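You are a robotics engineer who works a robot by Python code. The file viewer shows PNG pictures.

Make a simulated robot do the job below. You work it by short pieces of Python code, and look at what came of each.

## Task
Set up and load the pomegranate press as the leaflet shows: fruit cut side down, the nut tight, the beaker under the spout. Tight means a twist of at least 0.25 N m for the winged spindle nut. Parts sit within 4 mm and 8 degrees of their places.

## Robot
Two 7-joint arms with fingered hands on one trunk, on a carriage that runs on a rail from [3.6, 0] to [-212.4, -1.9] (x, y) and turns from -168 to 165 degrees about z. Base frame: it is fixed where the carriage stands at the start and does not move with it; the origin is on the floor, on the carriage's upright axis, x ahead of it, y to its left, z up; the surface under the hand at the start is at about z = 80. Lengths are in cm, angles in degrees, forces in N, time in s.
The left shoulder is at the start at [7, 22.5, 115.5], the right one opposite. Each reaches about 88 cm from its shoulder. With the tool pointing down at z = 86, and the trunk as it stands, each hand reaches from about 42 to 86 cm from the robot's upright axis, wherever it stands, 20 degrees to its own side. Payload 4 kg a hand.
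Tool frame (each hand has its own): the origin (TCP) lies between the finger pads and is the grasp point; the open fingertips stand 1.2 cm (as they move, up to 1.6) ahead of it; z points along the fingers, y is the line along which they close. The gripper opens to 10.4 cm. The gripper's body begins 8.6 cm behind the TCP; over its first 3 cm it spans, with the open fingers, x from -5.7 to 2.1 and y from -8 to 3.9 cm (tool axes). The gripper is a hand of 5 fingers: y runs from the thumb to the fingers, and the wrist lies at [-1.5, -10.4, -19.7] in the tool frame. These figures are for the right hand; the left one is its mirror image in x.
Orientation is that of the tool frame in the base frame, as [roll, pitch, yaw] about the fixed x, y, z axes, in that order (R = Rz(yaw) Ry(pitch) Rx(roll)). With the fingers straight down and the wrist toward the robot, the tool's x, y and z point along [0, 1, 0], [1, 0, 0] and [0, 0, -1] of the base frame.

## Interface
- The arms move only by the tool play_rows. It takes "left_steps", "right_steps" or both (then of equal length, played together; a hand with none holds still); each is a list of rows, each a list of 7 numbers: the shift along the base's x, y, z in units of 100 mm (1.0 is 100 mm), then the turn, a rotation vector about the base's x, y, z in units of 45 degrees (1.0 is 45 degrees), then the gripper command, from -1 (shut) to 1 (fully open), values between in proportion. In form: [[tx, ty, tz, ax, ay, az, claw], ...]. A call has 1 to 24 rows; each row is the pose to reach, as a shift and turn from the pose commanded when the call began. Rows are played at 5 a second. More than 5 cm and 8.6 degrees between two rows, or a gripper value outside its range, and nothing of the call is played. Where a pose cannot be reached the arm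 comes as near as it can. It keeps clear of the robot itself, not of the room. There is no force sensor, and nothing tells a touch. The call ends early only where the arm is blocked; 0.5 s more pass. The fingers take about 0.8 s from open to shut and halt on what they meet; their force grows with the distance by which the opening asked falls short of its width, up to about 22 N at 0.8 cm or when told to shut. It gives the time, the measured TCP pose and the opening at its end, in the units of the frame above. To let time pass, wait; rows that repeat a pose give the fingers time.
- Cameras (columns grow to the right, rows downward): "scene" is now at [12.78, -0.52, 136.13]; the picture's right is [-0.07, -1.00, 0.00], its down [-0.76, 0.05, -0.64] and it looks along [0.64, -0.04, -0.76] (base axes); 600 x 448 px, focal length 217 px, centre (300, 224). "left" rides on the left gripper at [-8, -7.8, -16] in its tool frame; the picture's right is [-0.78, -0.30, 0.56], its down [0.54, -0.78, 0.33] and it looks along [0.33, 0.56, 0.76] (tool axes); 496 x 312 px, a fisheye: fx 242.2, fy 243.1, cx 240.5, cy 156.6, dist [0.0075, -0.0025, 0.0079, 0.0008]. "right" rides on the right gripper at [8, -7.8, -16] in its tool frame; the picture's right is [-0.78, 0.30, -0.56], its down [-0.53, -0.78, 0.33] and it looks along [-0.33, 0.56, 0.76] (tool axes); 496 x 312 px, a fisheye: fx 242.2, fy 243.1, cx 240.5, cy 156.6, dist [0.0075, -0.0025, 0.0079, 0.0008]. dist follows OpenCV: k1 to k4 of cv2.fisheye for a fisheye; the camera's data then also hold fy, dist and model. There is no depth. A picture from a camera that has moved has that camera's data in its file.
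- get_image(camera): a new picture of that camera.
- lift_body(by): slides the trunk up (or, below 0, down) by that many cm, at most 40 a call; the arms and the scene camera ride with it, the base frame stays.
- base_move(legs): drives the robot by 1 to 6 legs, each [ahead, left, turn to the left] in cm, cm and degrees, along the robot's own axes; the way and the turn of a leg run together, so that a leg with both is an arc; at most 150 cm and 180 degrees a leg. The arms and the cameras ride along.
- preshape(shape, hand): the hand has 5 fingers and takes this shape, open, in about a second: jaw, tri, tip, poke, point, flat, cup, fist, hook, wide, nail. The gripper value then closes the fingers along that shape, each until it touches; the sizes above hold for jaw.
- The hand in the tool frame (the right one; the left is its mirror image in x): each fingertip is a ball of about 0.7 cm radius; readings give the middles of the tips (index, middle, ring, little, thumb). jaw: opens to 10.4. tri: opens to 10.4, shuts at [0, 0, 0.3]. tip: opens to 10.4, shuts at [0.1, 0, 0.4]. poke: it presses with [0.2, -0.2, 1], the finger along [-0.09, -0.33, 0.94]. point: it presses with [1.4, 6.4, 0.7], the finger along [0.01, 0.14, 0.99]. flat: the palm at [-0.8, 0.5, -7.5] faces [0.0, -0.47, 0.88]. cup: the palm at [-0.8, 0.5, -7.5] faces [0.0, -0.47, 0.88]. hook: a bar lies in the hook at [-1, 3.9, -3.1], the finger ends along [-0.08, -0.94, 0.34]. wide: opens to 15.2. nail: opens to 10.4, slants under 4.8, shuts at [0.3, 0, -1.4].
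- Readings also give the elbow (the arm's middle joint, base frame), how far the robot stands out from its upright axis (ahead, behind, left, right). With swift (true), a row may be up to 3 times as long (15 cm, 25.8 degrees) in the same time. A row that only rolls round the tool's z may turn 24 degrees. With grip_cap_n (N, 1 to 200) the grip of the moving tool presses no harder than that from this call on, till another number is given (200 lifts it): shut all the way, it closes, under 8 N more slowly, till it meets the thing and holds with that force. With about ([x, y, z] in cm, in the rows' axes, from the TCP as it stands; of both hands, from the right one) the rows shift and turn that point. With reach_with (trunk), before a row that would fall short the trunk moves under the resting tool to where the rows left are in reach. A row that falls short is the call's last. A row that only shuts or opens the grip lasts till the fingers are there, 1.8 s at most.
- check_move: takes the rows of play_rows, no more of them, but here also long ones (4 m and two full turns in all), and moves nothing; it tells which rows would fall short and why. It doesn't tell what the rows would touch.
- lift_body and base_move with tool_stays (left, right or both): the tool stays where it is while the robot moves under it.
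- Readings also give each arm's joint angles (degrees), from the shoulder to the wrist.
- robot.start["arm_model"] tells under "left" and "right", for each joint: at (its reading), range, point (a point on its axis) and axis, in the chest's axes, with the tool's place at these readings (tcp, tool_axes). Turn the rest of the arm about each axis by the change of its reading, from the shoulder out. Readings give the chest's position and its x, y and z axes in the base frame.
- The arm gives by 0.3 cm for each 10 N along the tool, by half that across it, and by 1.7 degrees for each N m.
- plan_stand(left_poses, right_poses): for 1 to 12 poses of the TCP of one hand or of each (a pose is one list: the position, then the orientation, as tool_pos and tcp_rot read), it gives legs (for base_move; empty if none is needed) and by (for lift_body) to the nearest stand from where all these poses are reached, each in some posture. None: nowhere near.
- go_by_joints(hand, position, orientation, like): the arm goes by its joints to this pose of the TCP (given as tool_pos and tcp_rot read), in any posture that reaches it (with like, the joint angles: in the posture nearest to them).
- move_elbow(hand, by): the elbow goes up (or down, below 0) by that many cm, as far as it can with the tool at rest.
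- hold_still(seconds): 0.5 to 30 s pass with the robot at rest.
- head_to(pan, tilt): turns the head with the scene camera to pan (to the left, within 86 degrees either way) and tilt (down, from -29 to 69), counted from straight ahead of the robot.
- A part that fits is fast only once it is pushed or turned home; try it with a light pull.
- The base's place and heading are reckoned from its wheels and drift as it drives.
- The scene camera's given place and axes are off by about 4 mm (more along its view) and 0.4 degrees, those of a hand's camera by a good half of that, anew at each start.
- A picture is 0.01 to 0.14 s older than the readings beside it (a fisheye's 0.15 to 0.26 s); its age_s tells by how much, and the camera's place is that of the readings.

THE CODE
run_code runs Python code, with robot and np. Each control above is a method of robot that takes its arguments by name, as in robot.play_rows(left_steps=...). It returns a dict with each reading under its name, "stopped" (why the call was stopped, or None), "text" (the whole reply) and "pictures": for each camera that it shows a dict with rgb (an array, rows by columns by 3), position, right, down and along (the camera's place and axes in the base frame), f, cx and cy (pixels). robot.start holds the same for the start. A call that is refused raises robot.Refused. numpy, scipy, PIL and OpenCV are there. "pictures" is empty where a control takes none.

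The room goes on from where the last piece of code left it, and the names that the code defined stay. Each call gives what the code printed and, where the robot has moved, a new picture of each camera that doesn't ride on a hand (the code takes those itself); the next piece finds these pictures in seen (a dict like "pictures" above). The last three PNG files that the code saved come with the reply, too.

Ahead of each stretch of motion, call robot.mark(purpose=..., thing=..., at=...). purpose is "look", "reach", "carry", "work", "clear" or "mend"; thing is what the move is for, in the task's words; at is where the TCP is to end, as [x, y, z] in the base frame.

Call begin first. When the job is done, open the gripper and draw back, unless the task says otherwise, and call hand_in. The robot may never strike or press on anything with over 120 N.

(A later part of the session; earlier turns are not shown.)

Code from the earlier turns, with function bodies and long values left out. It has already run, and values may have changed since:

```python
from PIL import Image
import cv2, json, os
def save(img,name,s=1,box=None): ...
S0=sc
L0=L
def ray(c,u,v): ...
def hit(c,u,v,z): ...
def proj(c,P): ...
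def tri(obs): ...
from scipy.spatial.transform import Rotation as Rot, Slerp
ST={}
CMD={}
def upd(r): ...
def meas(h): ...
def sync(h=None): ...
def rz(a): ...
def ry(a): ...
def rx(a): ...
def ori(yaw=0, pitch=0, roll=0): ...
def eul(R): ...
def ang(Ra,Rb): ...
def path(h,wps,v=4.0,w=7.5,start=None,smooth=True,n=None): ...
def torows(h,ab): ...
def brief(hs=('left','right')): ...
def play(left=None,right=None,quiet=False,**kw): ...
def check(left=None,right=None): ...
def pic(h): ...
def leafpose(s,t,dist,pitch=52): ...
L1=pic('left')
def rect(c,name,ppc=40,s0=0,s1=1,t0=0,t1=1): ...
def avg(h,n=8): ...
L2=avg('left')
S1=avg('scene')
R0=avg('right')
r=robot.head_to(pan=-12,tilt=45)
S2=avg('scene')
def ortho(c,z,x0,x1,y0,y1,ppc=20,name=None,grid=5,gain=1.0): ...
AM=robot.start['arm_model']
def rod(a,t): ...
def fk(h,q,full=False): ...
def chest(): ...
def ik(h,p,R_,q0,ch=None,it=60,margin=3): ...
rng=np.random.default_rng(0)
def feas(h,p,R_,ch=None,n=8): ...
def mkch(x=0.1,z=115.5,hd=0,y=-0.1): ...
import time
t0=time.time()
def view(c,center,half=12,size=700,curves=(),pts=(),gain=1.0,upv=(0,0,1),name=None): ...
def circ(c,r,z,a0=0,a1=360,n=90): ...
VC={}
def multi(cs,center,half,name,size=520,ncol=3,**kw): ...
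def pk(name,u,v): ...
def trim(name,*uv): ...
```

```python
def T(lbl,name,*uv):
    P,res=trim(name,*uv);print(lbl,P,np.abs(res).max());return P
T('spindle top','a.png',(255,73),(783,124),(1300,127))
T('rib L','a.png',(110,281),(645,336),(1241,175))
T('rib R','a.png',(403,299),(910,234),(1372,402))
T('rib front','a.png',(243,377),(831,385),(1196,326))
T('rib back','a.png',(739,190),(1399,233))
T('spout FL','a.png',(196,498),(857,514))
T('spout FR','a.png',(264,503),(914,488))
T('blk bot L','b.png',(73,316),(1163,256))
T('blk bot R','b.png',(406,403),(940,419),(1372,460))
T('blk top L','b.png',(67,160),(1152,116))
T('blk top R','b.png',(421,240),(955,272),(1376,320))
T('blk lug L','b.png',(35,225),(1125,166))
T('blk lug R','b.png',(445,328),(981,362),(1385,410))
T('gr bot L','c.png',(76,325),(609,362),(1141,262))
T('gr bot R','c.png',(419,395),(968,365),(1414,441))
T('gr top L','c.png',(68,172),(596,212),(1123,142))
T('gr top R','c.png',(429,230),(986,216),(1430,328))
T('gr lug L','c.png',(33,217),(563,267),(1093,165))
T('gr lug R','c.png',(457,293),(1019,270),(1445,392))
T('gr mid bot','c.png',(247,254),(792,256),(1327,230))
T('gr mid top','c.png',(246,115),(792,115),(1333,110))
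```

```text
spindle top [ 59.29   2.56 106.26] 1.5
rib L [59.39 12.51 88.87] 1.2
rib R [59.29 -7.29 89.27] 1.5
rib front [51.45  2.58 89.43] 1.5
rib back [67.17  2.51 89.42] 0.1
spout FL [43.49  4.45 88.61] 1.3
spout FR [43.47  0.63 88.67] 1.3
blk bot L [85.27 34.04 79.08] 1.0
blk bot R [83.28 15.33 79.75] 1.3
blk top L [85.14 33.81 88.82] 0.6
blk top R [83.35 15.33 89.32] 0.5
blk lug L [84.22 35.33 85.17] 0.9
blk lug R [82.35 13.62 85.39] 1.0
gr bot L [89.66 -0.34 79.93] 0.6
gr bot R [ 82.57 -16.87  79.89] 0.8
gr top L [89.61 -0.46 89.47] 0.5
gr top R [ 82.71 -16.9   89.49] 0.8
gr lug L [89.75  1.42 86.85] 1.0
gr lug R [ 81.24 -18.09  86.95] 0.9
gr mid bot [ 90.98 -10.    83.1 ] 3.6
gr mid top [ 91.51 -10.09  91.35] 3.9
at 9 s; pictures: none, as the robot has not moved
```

```python
def g_of(w): return 2*w/10.4-1
print(ori(0,0,10)@[0,0,-1])
RA=ori(0,0,-10)
print('wrist dir',RA@[0,0,-1])
ab=path('left',[([68,50,101],ori(20,30,-3),0.5),([76,24,103],RA,g_of(3.6))])
check(left=ab)
robot.mark(purpose='reach',thing='basket half with black lugs',at=[76,24,103])
play(left=ab)
L3=avg('left');save(L3,'a.png',3)
print(ST['left_fingertips'])
S3=avg('scene');save(S3,'b.png',4,(60,60,360,300))
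```

```text
[ 0.   -0.17  0.98]
wrist dir [0.   0.17 0.98]
10 rows: every row is in reach
left fingertips at the last pose, as now bent (base frame): [[81.7, 23.5, 102.8], [81.8, 25.1, 102.4], [81.9, 26.9, 102.5], [81.6, 28.7, 104.1], [70.0, 24.1, 102.8]]
TEXT: ["left joints allow a turn about the tool's z of: [50.0, -70.0]"]
left t 11.8 pos [ 75.97  23.99 103.11] err [-0.03 -0.01  0.11] rot err 0.3 w 3.67 J [80.8, 31.0, -56.1, 59.6, 61.5, -72.8, 25.2] elb [36.89, 38.74, 112.17]
[[-0.57, 2.42, 0.26], [1.13, 2.42, 0.3], [2.73, 2.55, -0.02], [4.31, 2.87, -1.19], [-0.1, -2.24, 0.15]]
at 12 s; pictures: scene, a.png, b.png
```

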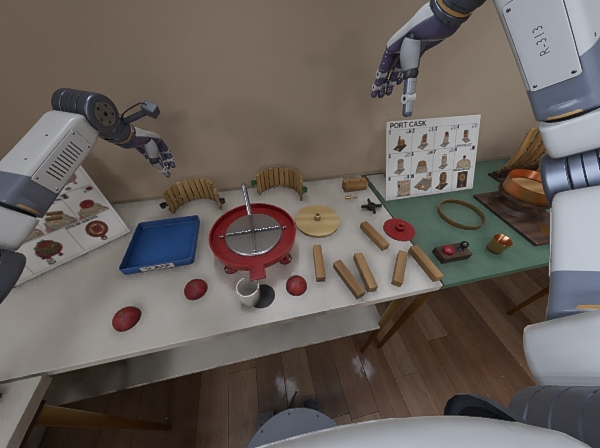

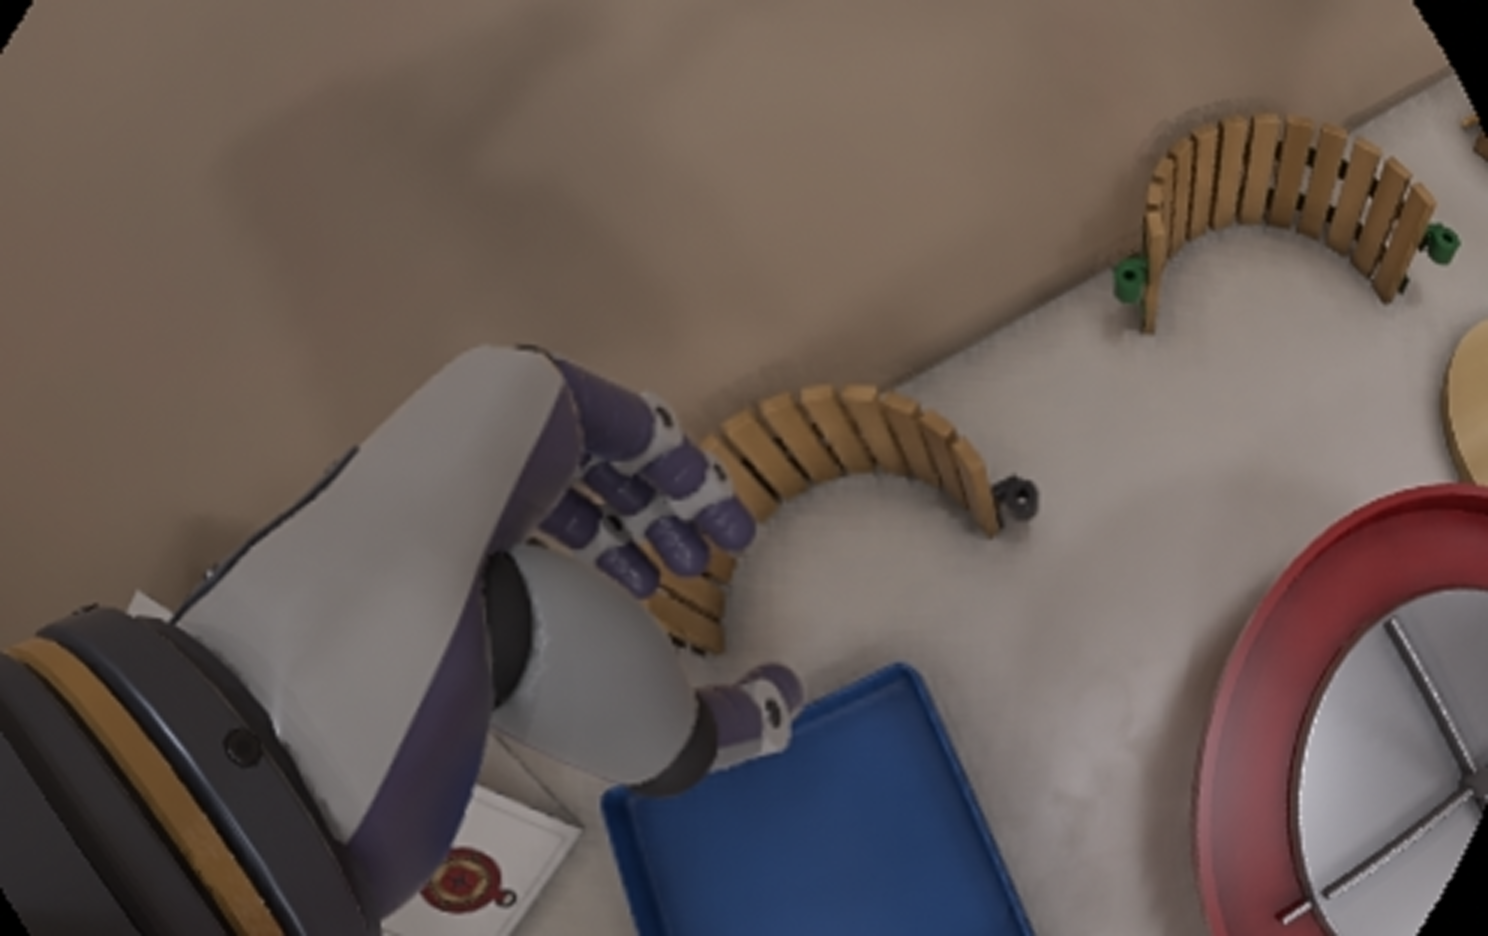

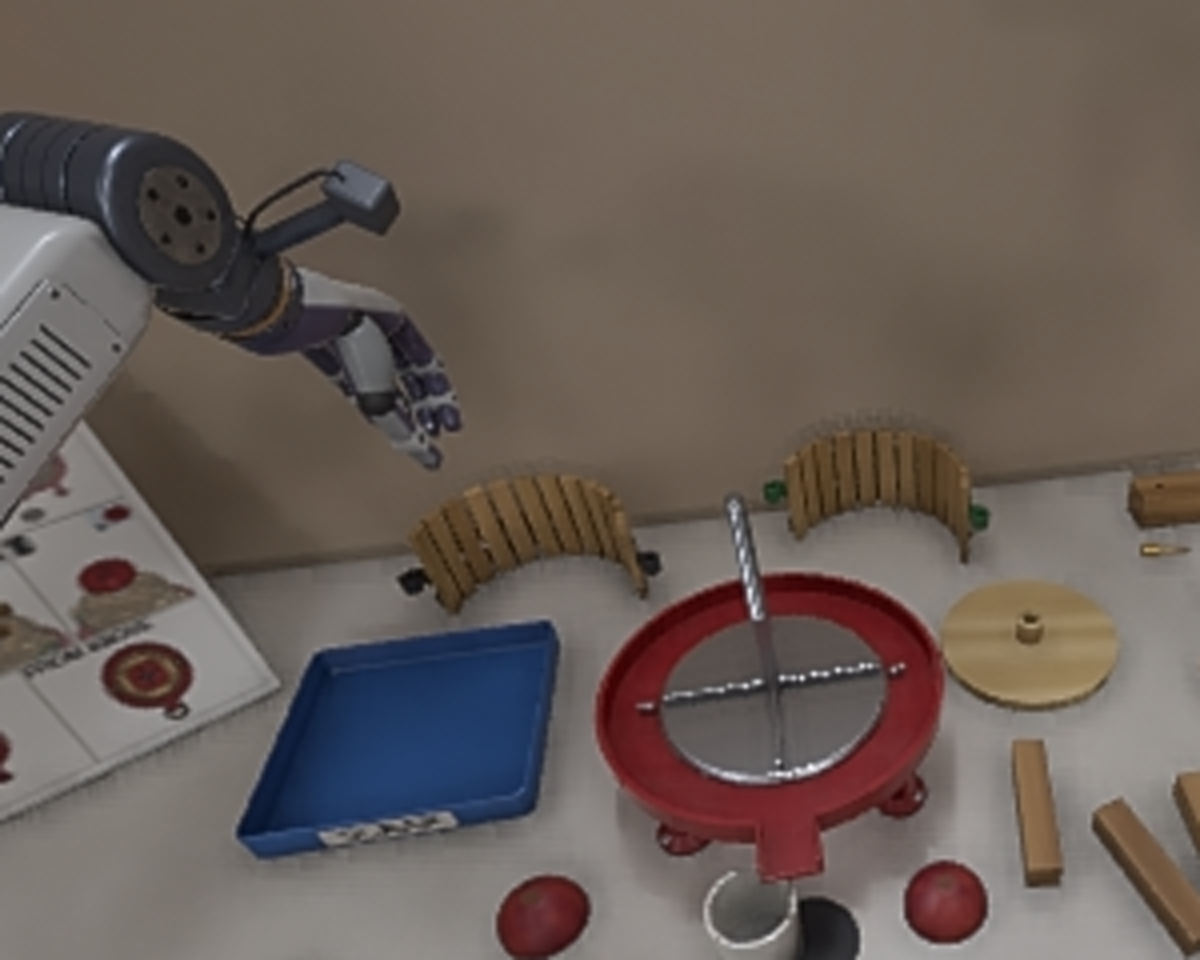

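```python
multi([S0,S2,S3,R0,L3,L0],[85,-41,82],9,'a.png',gain=1.3)
multi([S0,S1,S2,S3,L0],[57.5,33,81.3],7,'b.png',gain=1.3)
robot.mark(purpose='look',thing='fourth fruit half and second pin',at=list(CMD['left'][0]))
r=robot.head_to(pan=-75,tilt=40);upd(r)
S4=avg('scene');save(S4,'c.png',2.5)
```

```text
at 14 s; pictures: scene, a.png, b.png, c.png
```

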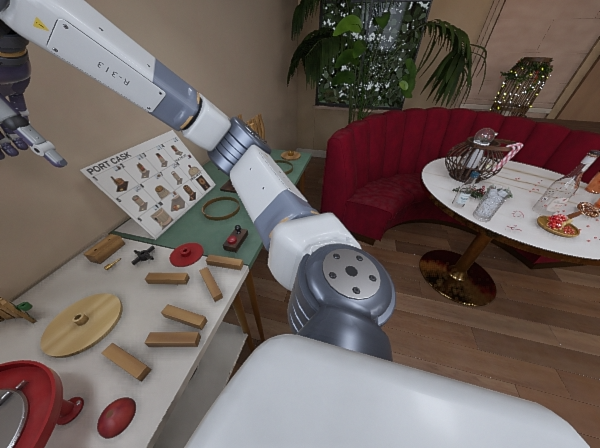

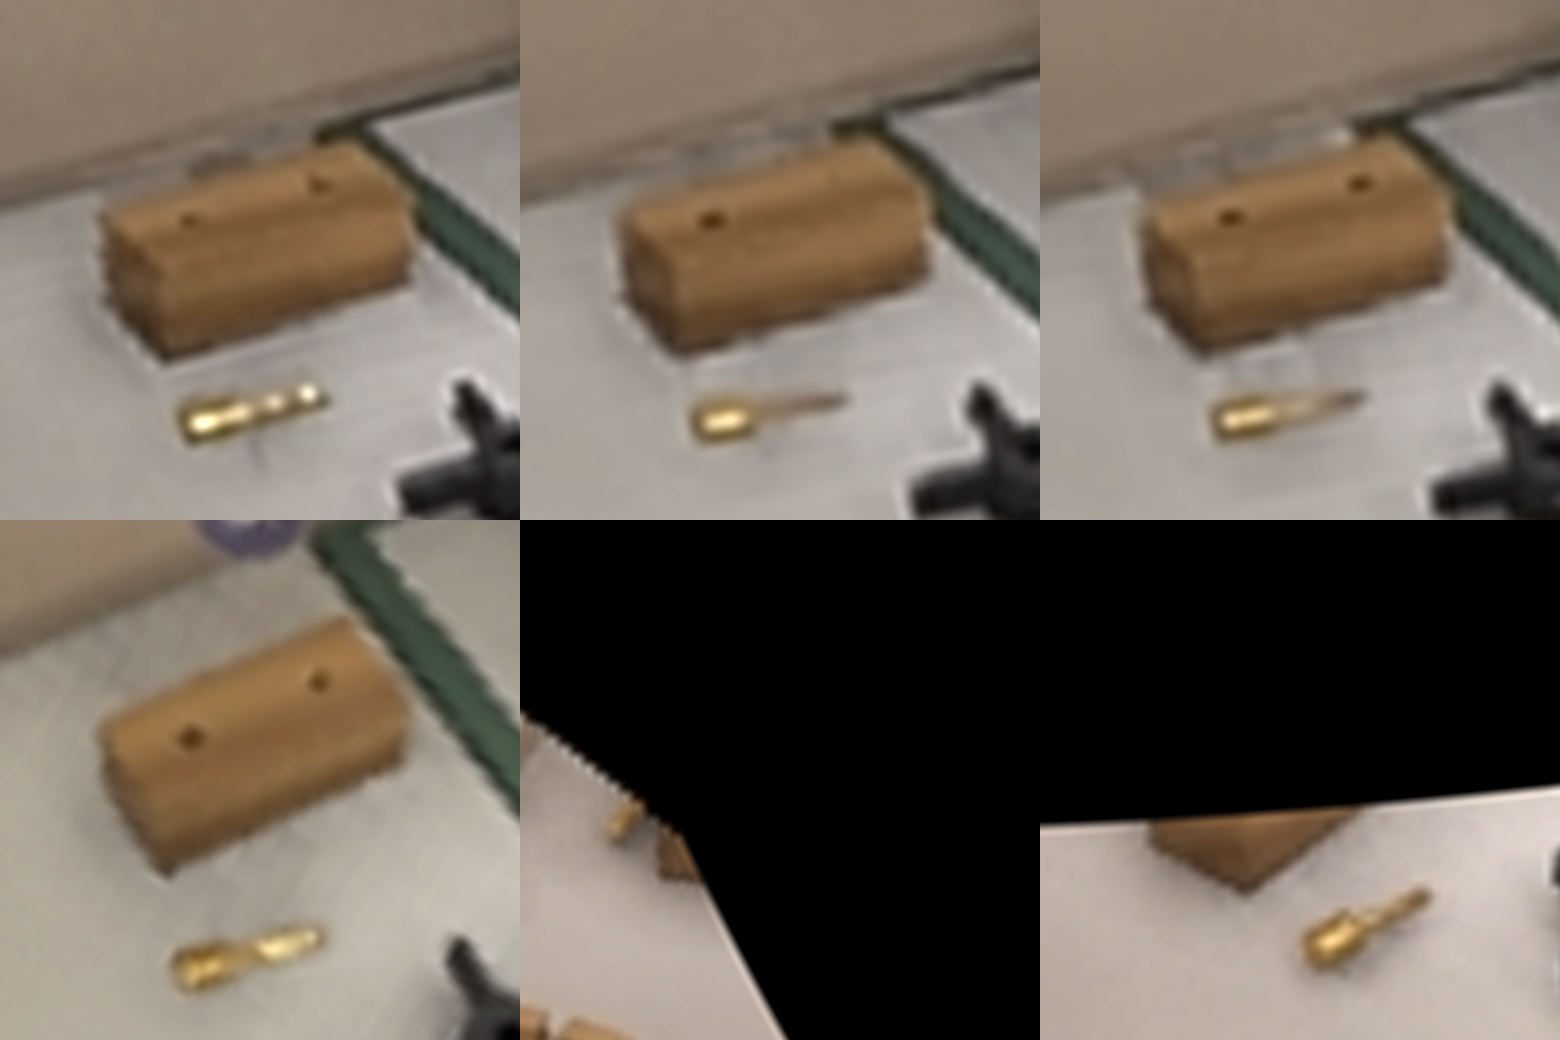

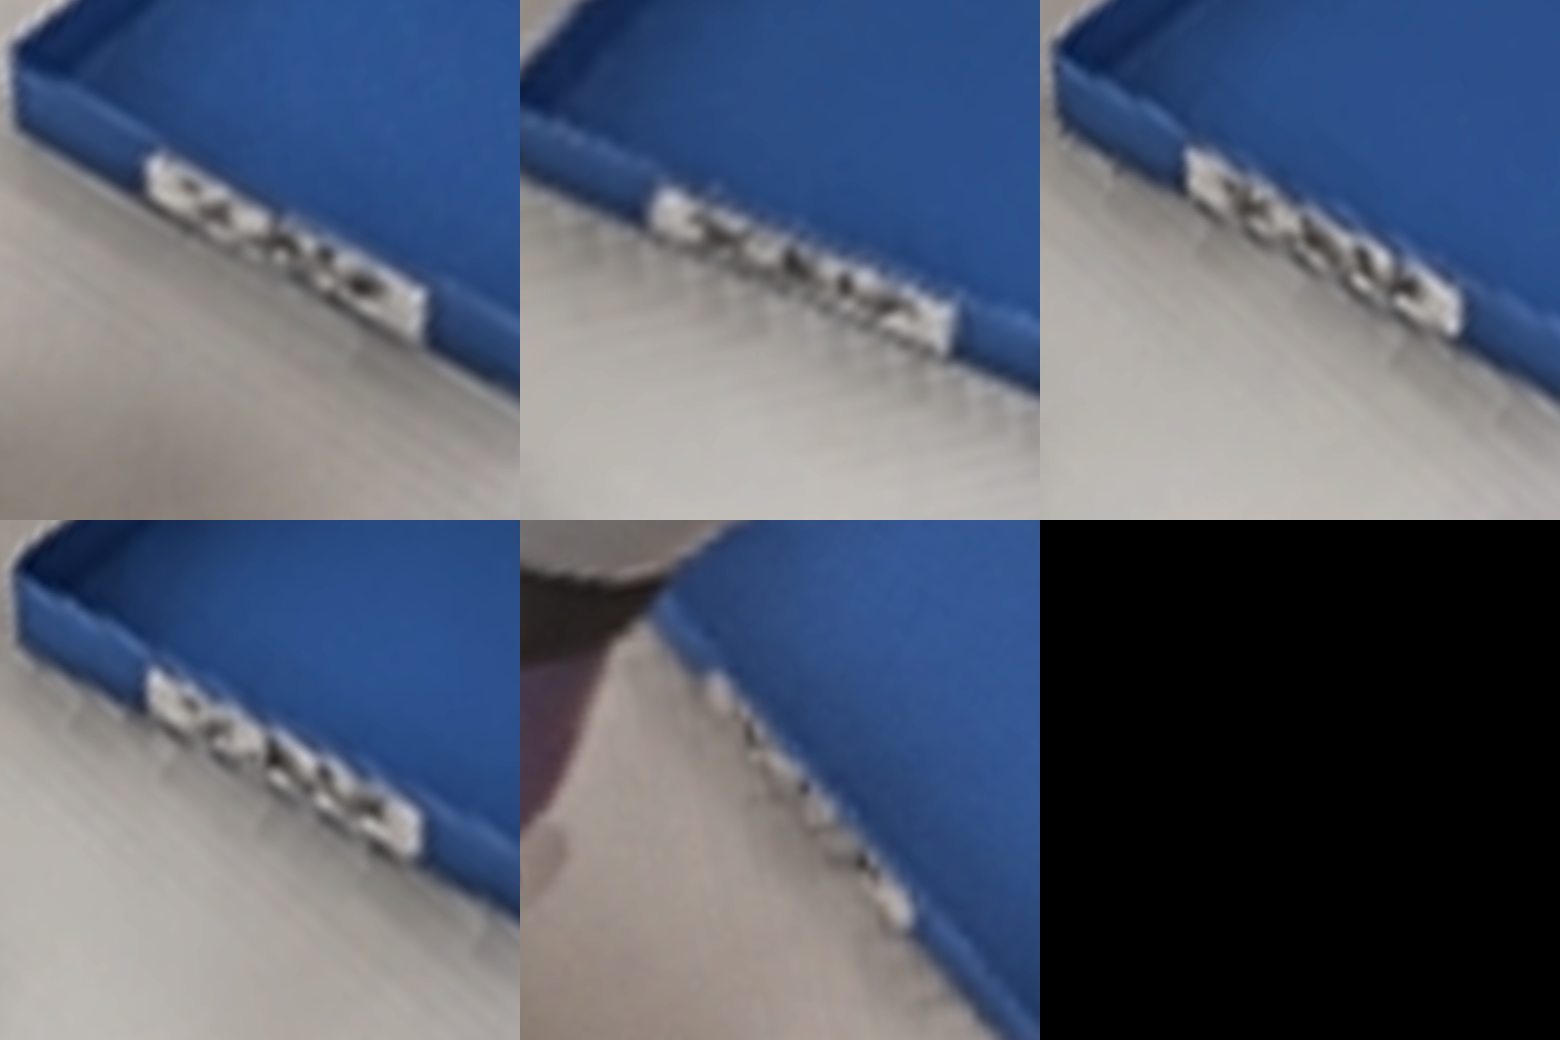

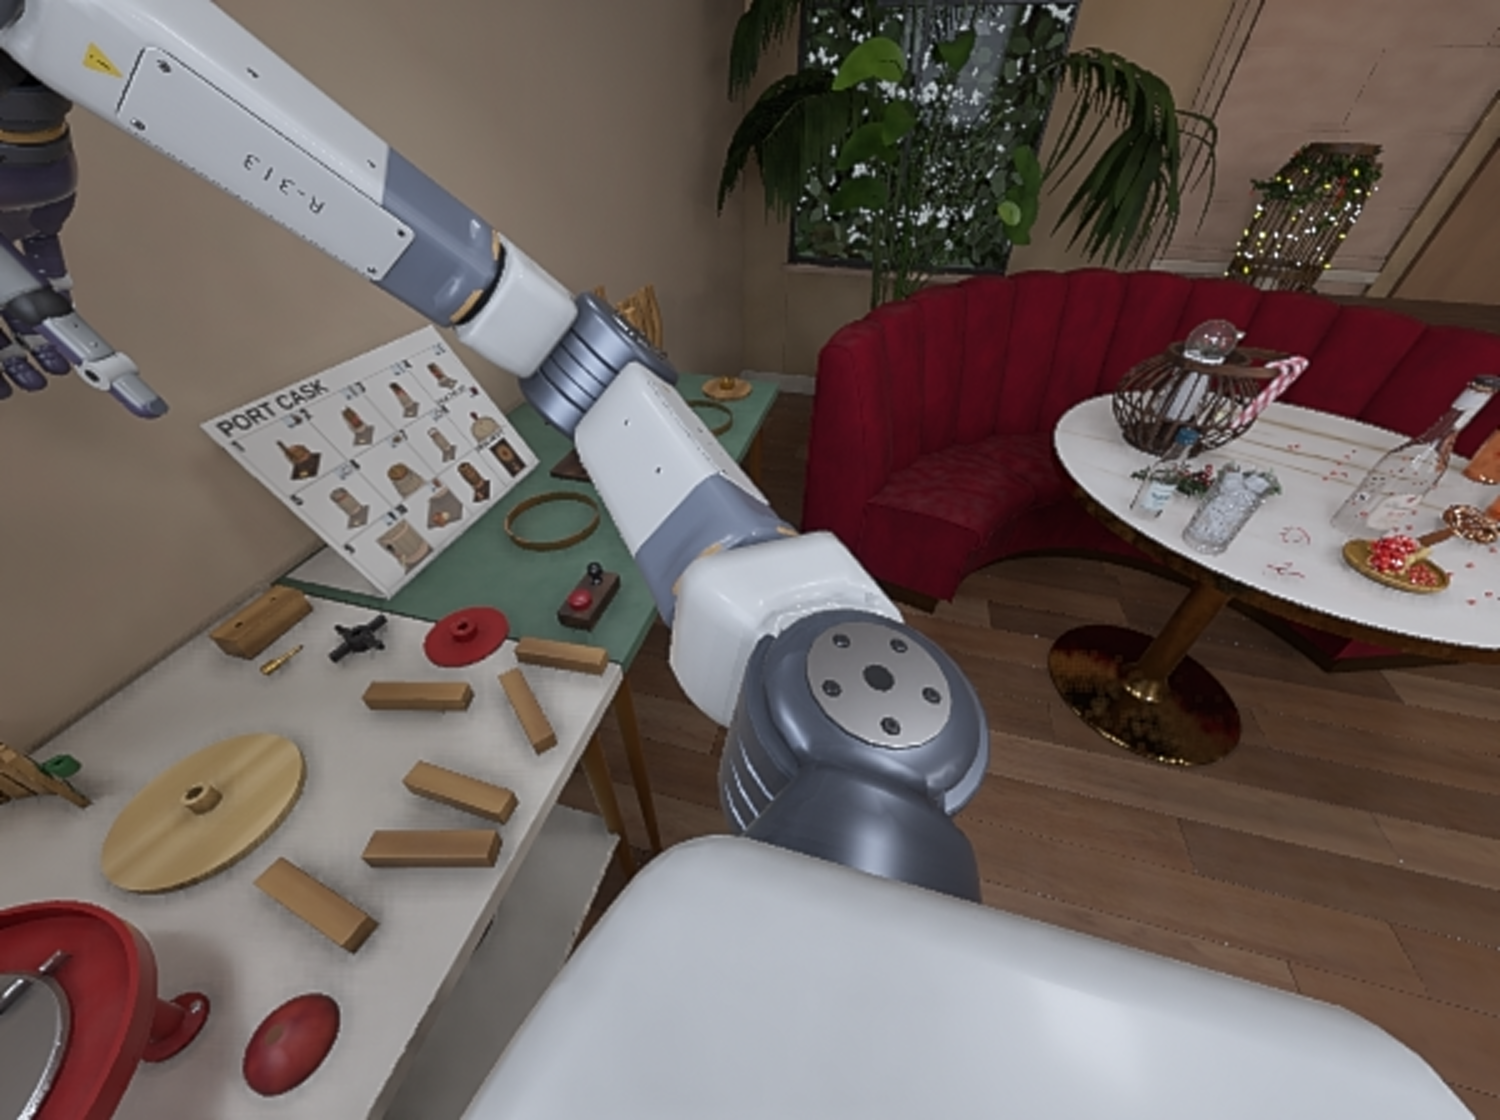

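```python
print(hit(*pk('a.png',620,828),80.5),hit(*pk('a.png',662,878),80))
ims=[ortho(c,80,30,100,-5,115,6.5,gain=1.4,grid=10) for c in (L1,L2,L3,S1,S3,S0)]
Image.fromarray(np.vstack([np.hstack(ims[0:2]),np.hstack(ims[2:4]),np.hstack(ims[4:6])])).save('a.png')
save(np.clip(L2['rgb']*1.8,0,255).astype(np.uint8),'b.png',6,(380,110,496,312))
```

```text
[ 90.15 -38.79  80.5 ] [ 88.02 -36.95  80.  ]
at 14 s; pictures: a.png, b.png
```

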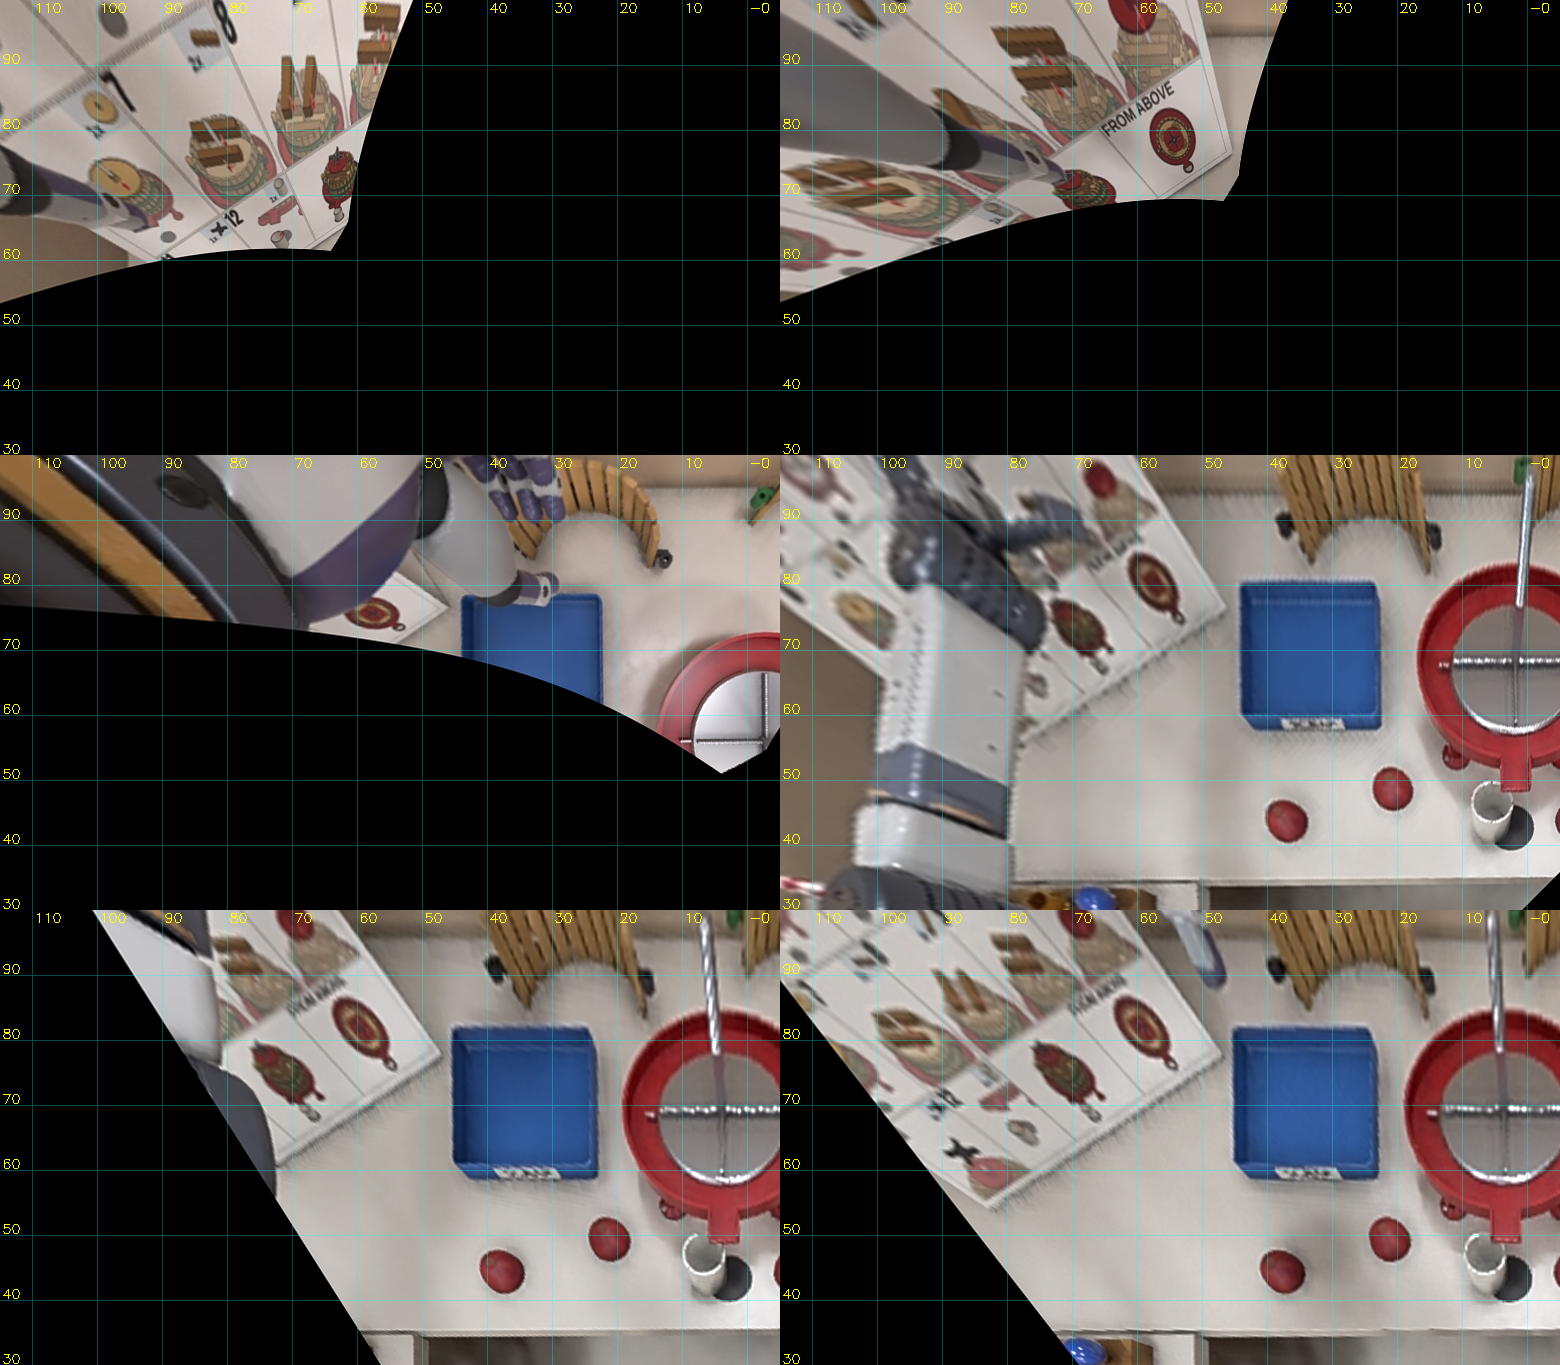

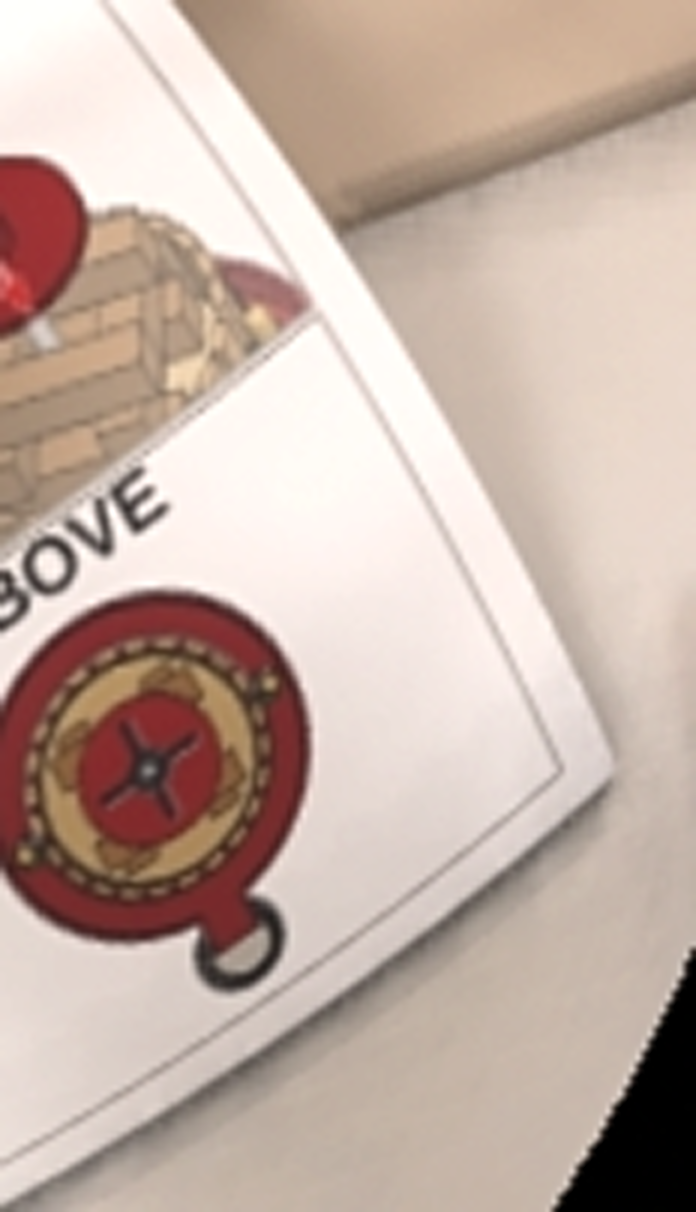

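```python
A=[];b=[]
for c,pts in ((L1,[(372/3,2/3),(640/3,335/3)]),(L2,[(166/3,2/3),(425/3,365/3)]),(S1,[(267,2),(274,140)])):
    for u,v in pts:
        d=ray(c,u,v);n=np.array([-d[1],d[0]]);n/=np.linalg.norm(n);A.append(n);b.append(n@c['position'][:2]);print(c['position'],np.degrees(np.arctan2(d[1],d[0])))
print(np.linalg.lstsq(np.array(A),np.array(b),rcond=None)[0])
def half_model(c,yaw,z0,r=8.95,H=9.6,lz=5.3,t=0.35,lr=10.7):
    cs=[circ(c,r-t,z0,yaw-87,yaw+87,40),circ(c,r-t,z0+H,yaw-87,yaw+87,40),circ(c,r+t,z0+H,yaw-87,yaw+87,40)]
    for s in(-1,1):
        a=np.radians(yaw+s*87);q=np.array([c[0]+(r-t)*np.cos(a),c[1]+(r-t)*np.sin(a)])
        cs.append(np.array([[*q,z0],[*q,z0+H]]))
        a=np.radians(yaw+s*90);cs.append(circ([c[0]+lr*np.cos(a),c[1]+lr*np.sin(a)],0.9,z0+lz,n=20))
    return cs
multi([S3,L0,R0,L3],[87,24.5,84],13,'a.png',size=700,ncol=2,gain=1.3,curves=half_model([83.4,24.3],-5,79.9))
multi([S3,L0,R0,L3],[89,-9.5,84],13,'b.png',size=700,ncol=2,gain=1.3,curves=half_model([85.5,-8.35],-23.4,79.9,lz=7))
```

```text
[ 50.68  63.57 106.35] 47.44256433245389
[ 50.68  63.57 106.35] 47.43369092168403
[ 59.76  46.33 102.98] 62.1999892027486
[ 59.76  46.33 102.98] 62.042304800305786
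[ 11.25   6.33 138.35] 51.21134308771785
[ 11.25   6.33 138.35] 51.59661391129582
[ 93.39 109.73]
at 14 s; pictures: a.png, b.png
```

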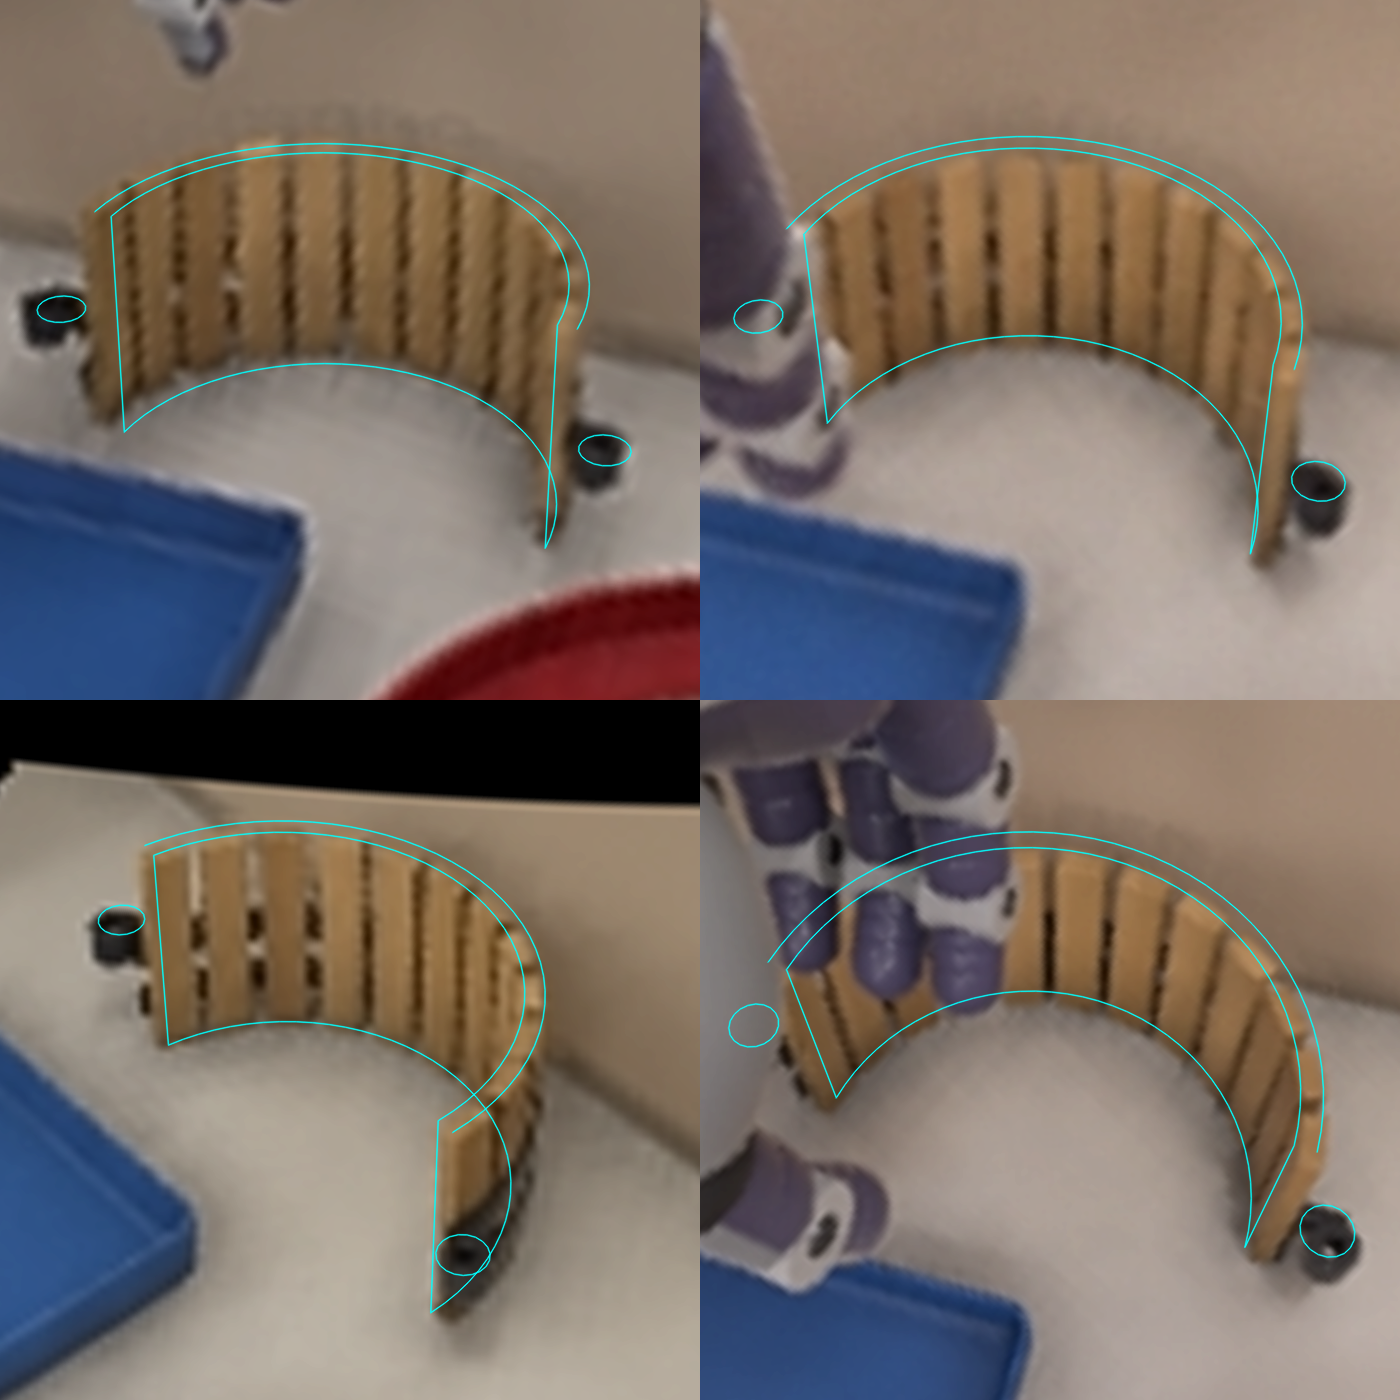

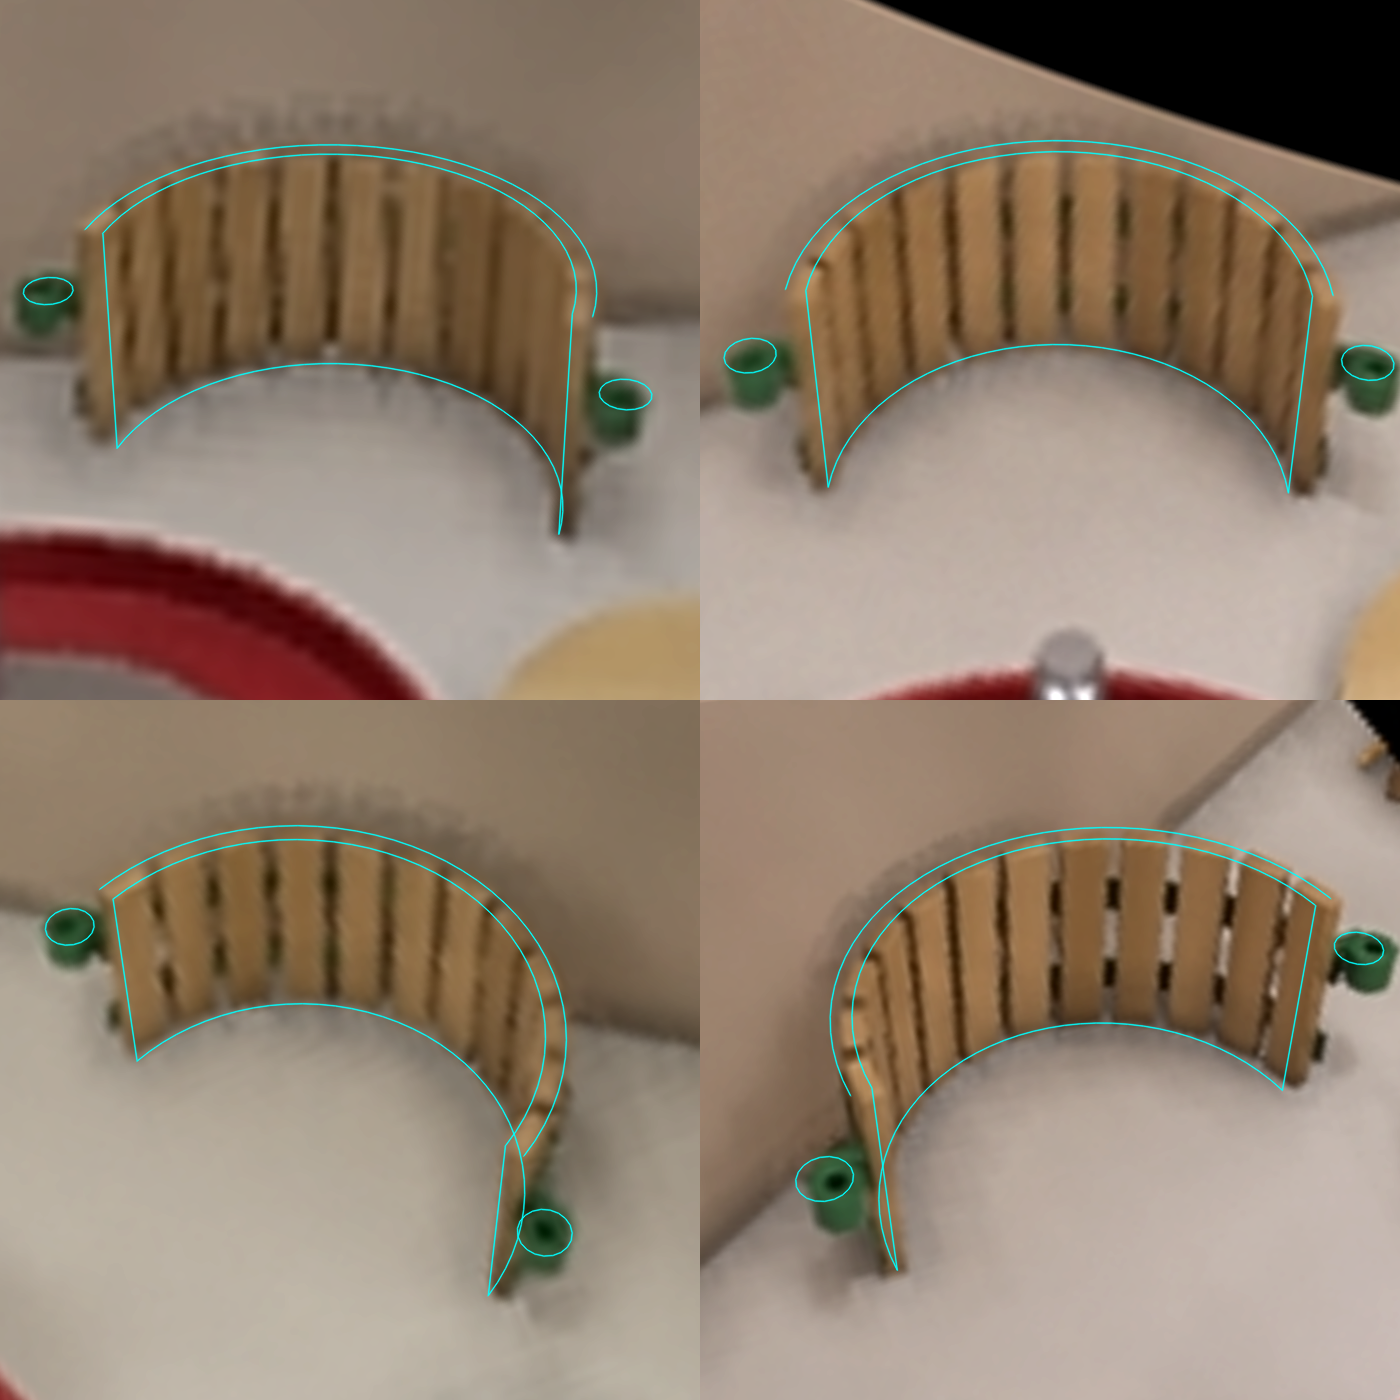

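```python
robot.mark(purpose='reach',thing='basket half with black lugs',at=[91.9,23.6,87.6])
r=robot.base_move(legs=[[0,0,-36]],tool_stays='left');upd(r);print(r['text'][:200],r['stopped'])
r=robot.head_to(pan=42,tilt=42);upd(r);sync()
print(ST['robot x, y, heading'],ST['chest position']);brief()
S5=avg('scene');save(S5,'a.png',3,(100,80,600,380))
RA=ori(-5,10,-20)
gA=np.array([91.9,23.6,87.6])
ab=path('left',[(gA+[-3,0,7],RA,g_of(2.6)),(gA+[0,0,4],RA,g_of(2.6)),(gA,RA,None)])
check(left=ab)
```

```text
time: 19.1
left_tool_pos: [75.64, 24.84, 103.07]
left_tcp_rot: [-179.9, 9.8, 90.3]
left_gripper_width: 3.72
left_shape: jaw
left_fingertips: [[-0.59, 2.49, 0.44], [1.11, 2.58, 0.33], [2.73, 2.55, -0.0 None
[-0.19, 0.13, -35.5] [-0.04, 0.11, 115.46]
left t 21.5 pos [ 75.64  24.82 103.09] err [0. 0. 0.] rot err 0.0 w 3.72 J [61.0, 98.3, -54.1, 90.4, 82.5, -60.7, 35.1] elb [36.51, 43.21, 117.99]
right t 21.5 pos [ 28.82 -55.43 123.99] err [0. 0. 0.] rot err 0.0 w 10.37 J [99.5, 48.2, -51.0, 93.9, -107.6, 108.2, -143.4] elb [-2.28, -55.59, 120.97]
7 rows: every row is in reach
left fingertips at the last pose, as now bent (base frame): [[94.3, 22.7, 87.9], [94.5, 24.3, 87.3], [94.8, 25.9, 87.1], [95.0, 27.8, 87.7], [89.3, 23.7, 86.9]]
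at 21 s; pictures: scene, a.png
```

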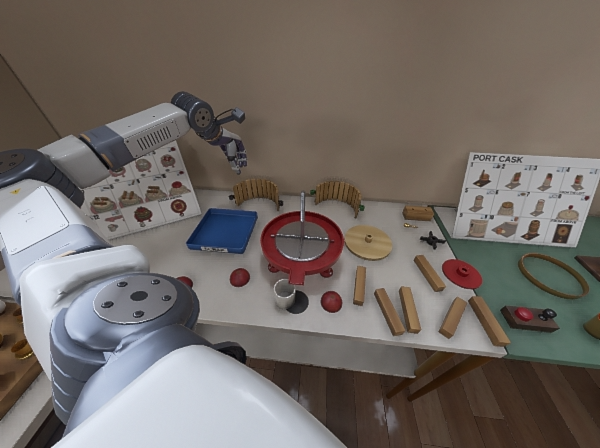

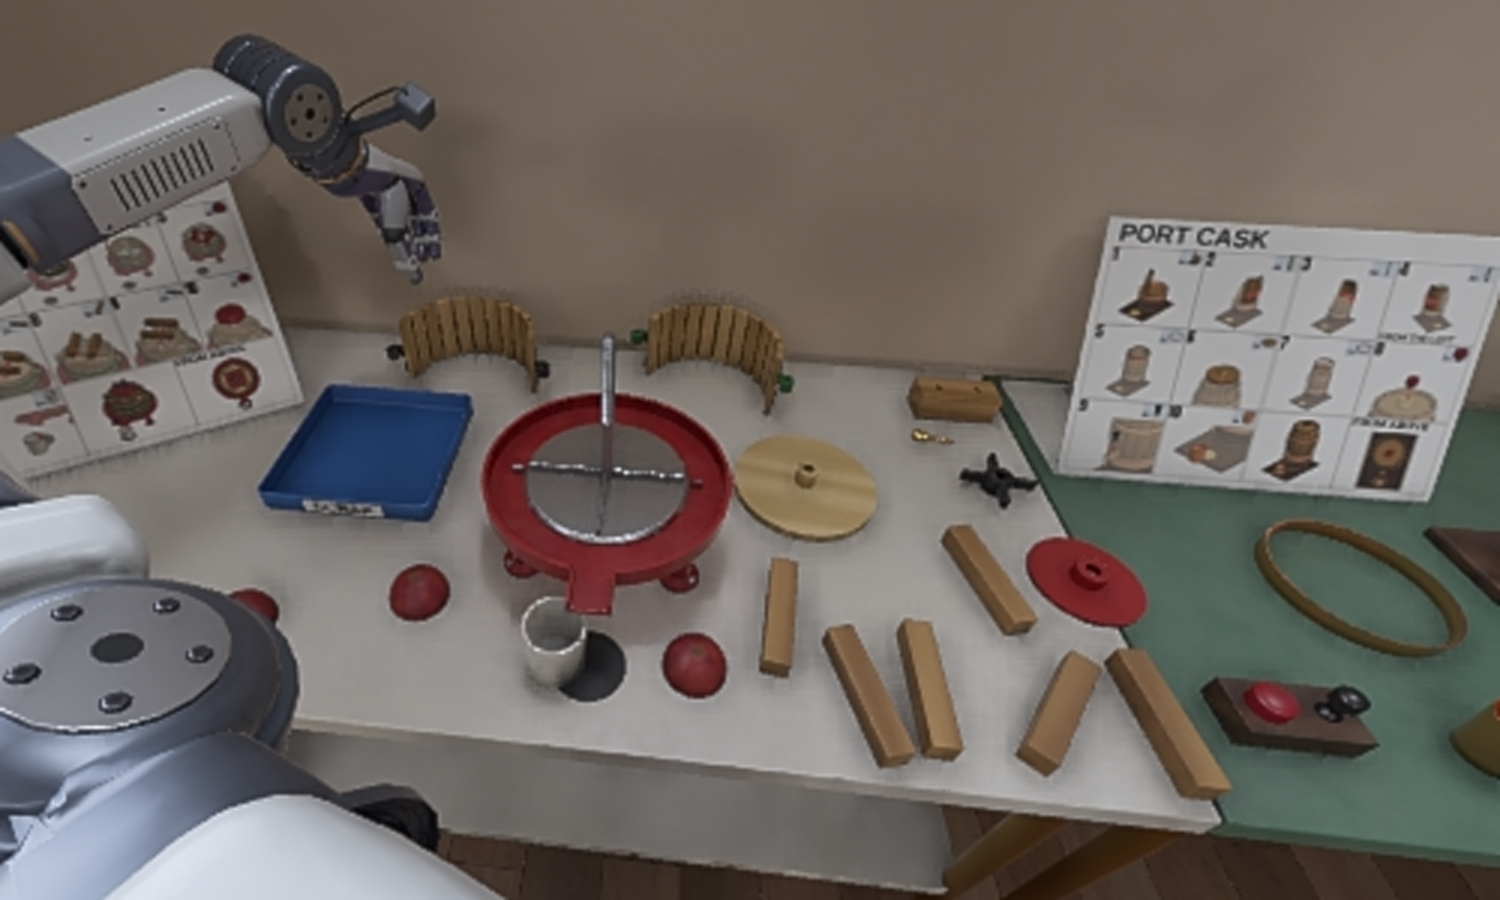

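```python
L4=avg('left')
ab=path('left',[(gA+[-2.5,0,6.5],RA,g_of(2.6))])
play(left=ab)
L5=avg('left')
multi([L4,L5],[87,22.5,84],13,'a.png',size=700,ncol=2,gain=1.3,curves=half_model([83.2,24.4],-5.5,79.8,r=9.0))
save(L5,'b.png',2)
print(ST['left_fingertips'])
```

```text
TEXT: ["left joints allow a turn about the tool's z of: [30.0, -90.0]"]
left t 22.9 pos [89.61 23.82 93.99] err [ 0.21  0.22 -0.11] rot err 0.1 w 2.84 J [57.6, 75.8, -54.4, 50.9, 102.4, -40.9, -1.5] elb [44.9, 35.65, 111.11]
[[-0.56, 2.07, 0.42], [1.2, 2.13, 0.42], [2.7, 2.14, -0.05], [4.36, 2.32, -1.22], [0.03, -2.02, 0.12]]
at 23 s; pictures: scene, a.png, b.png
```

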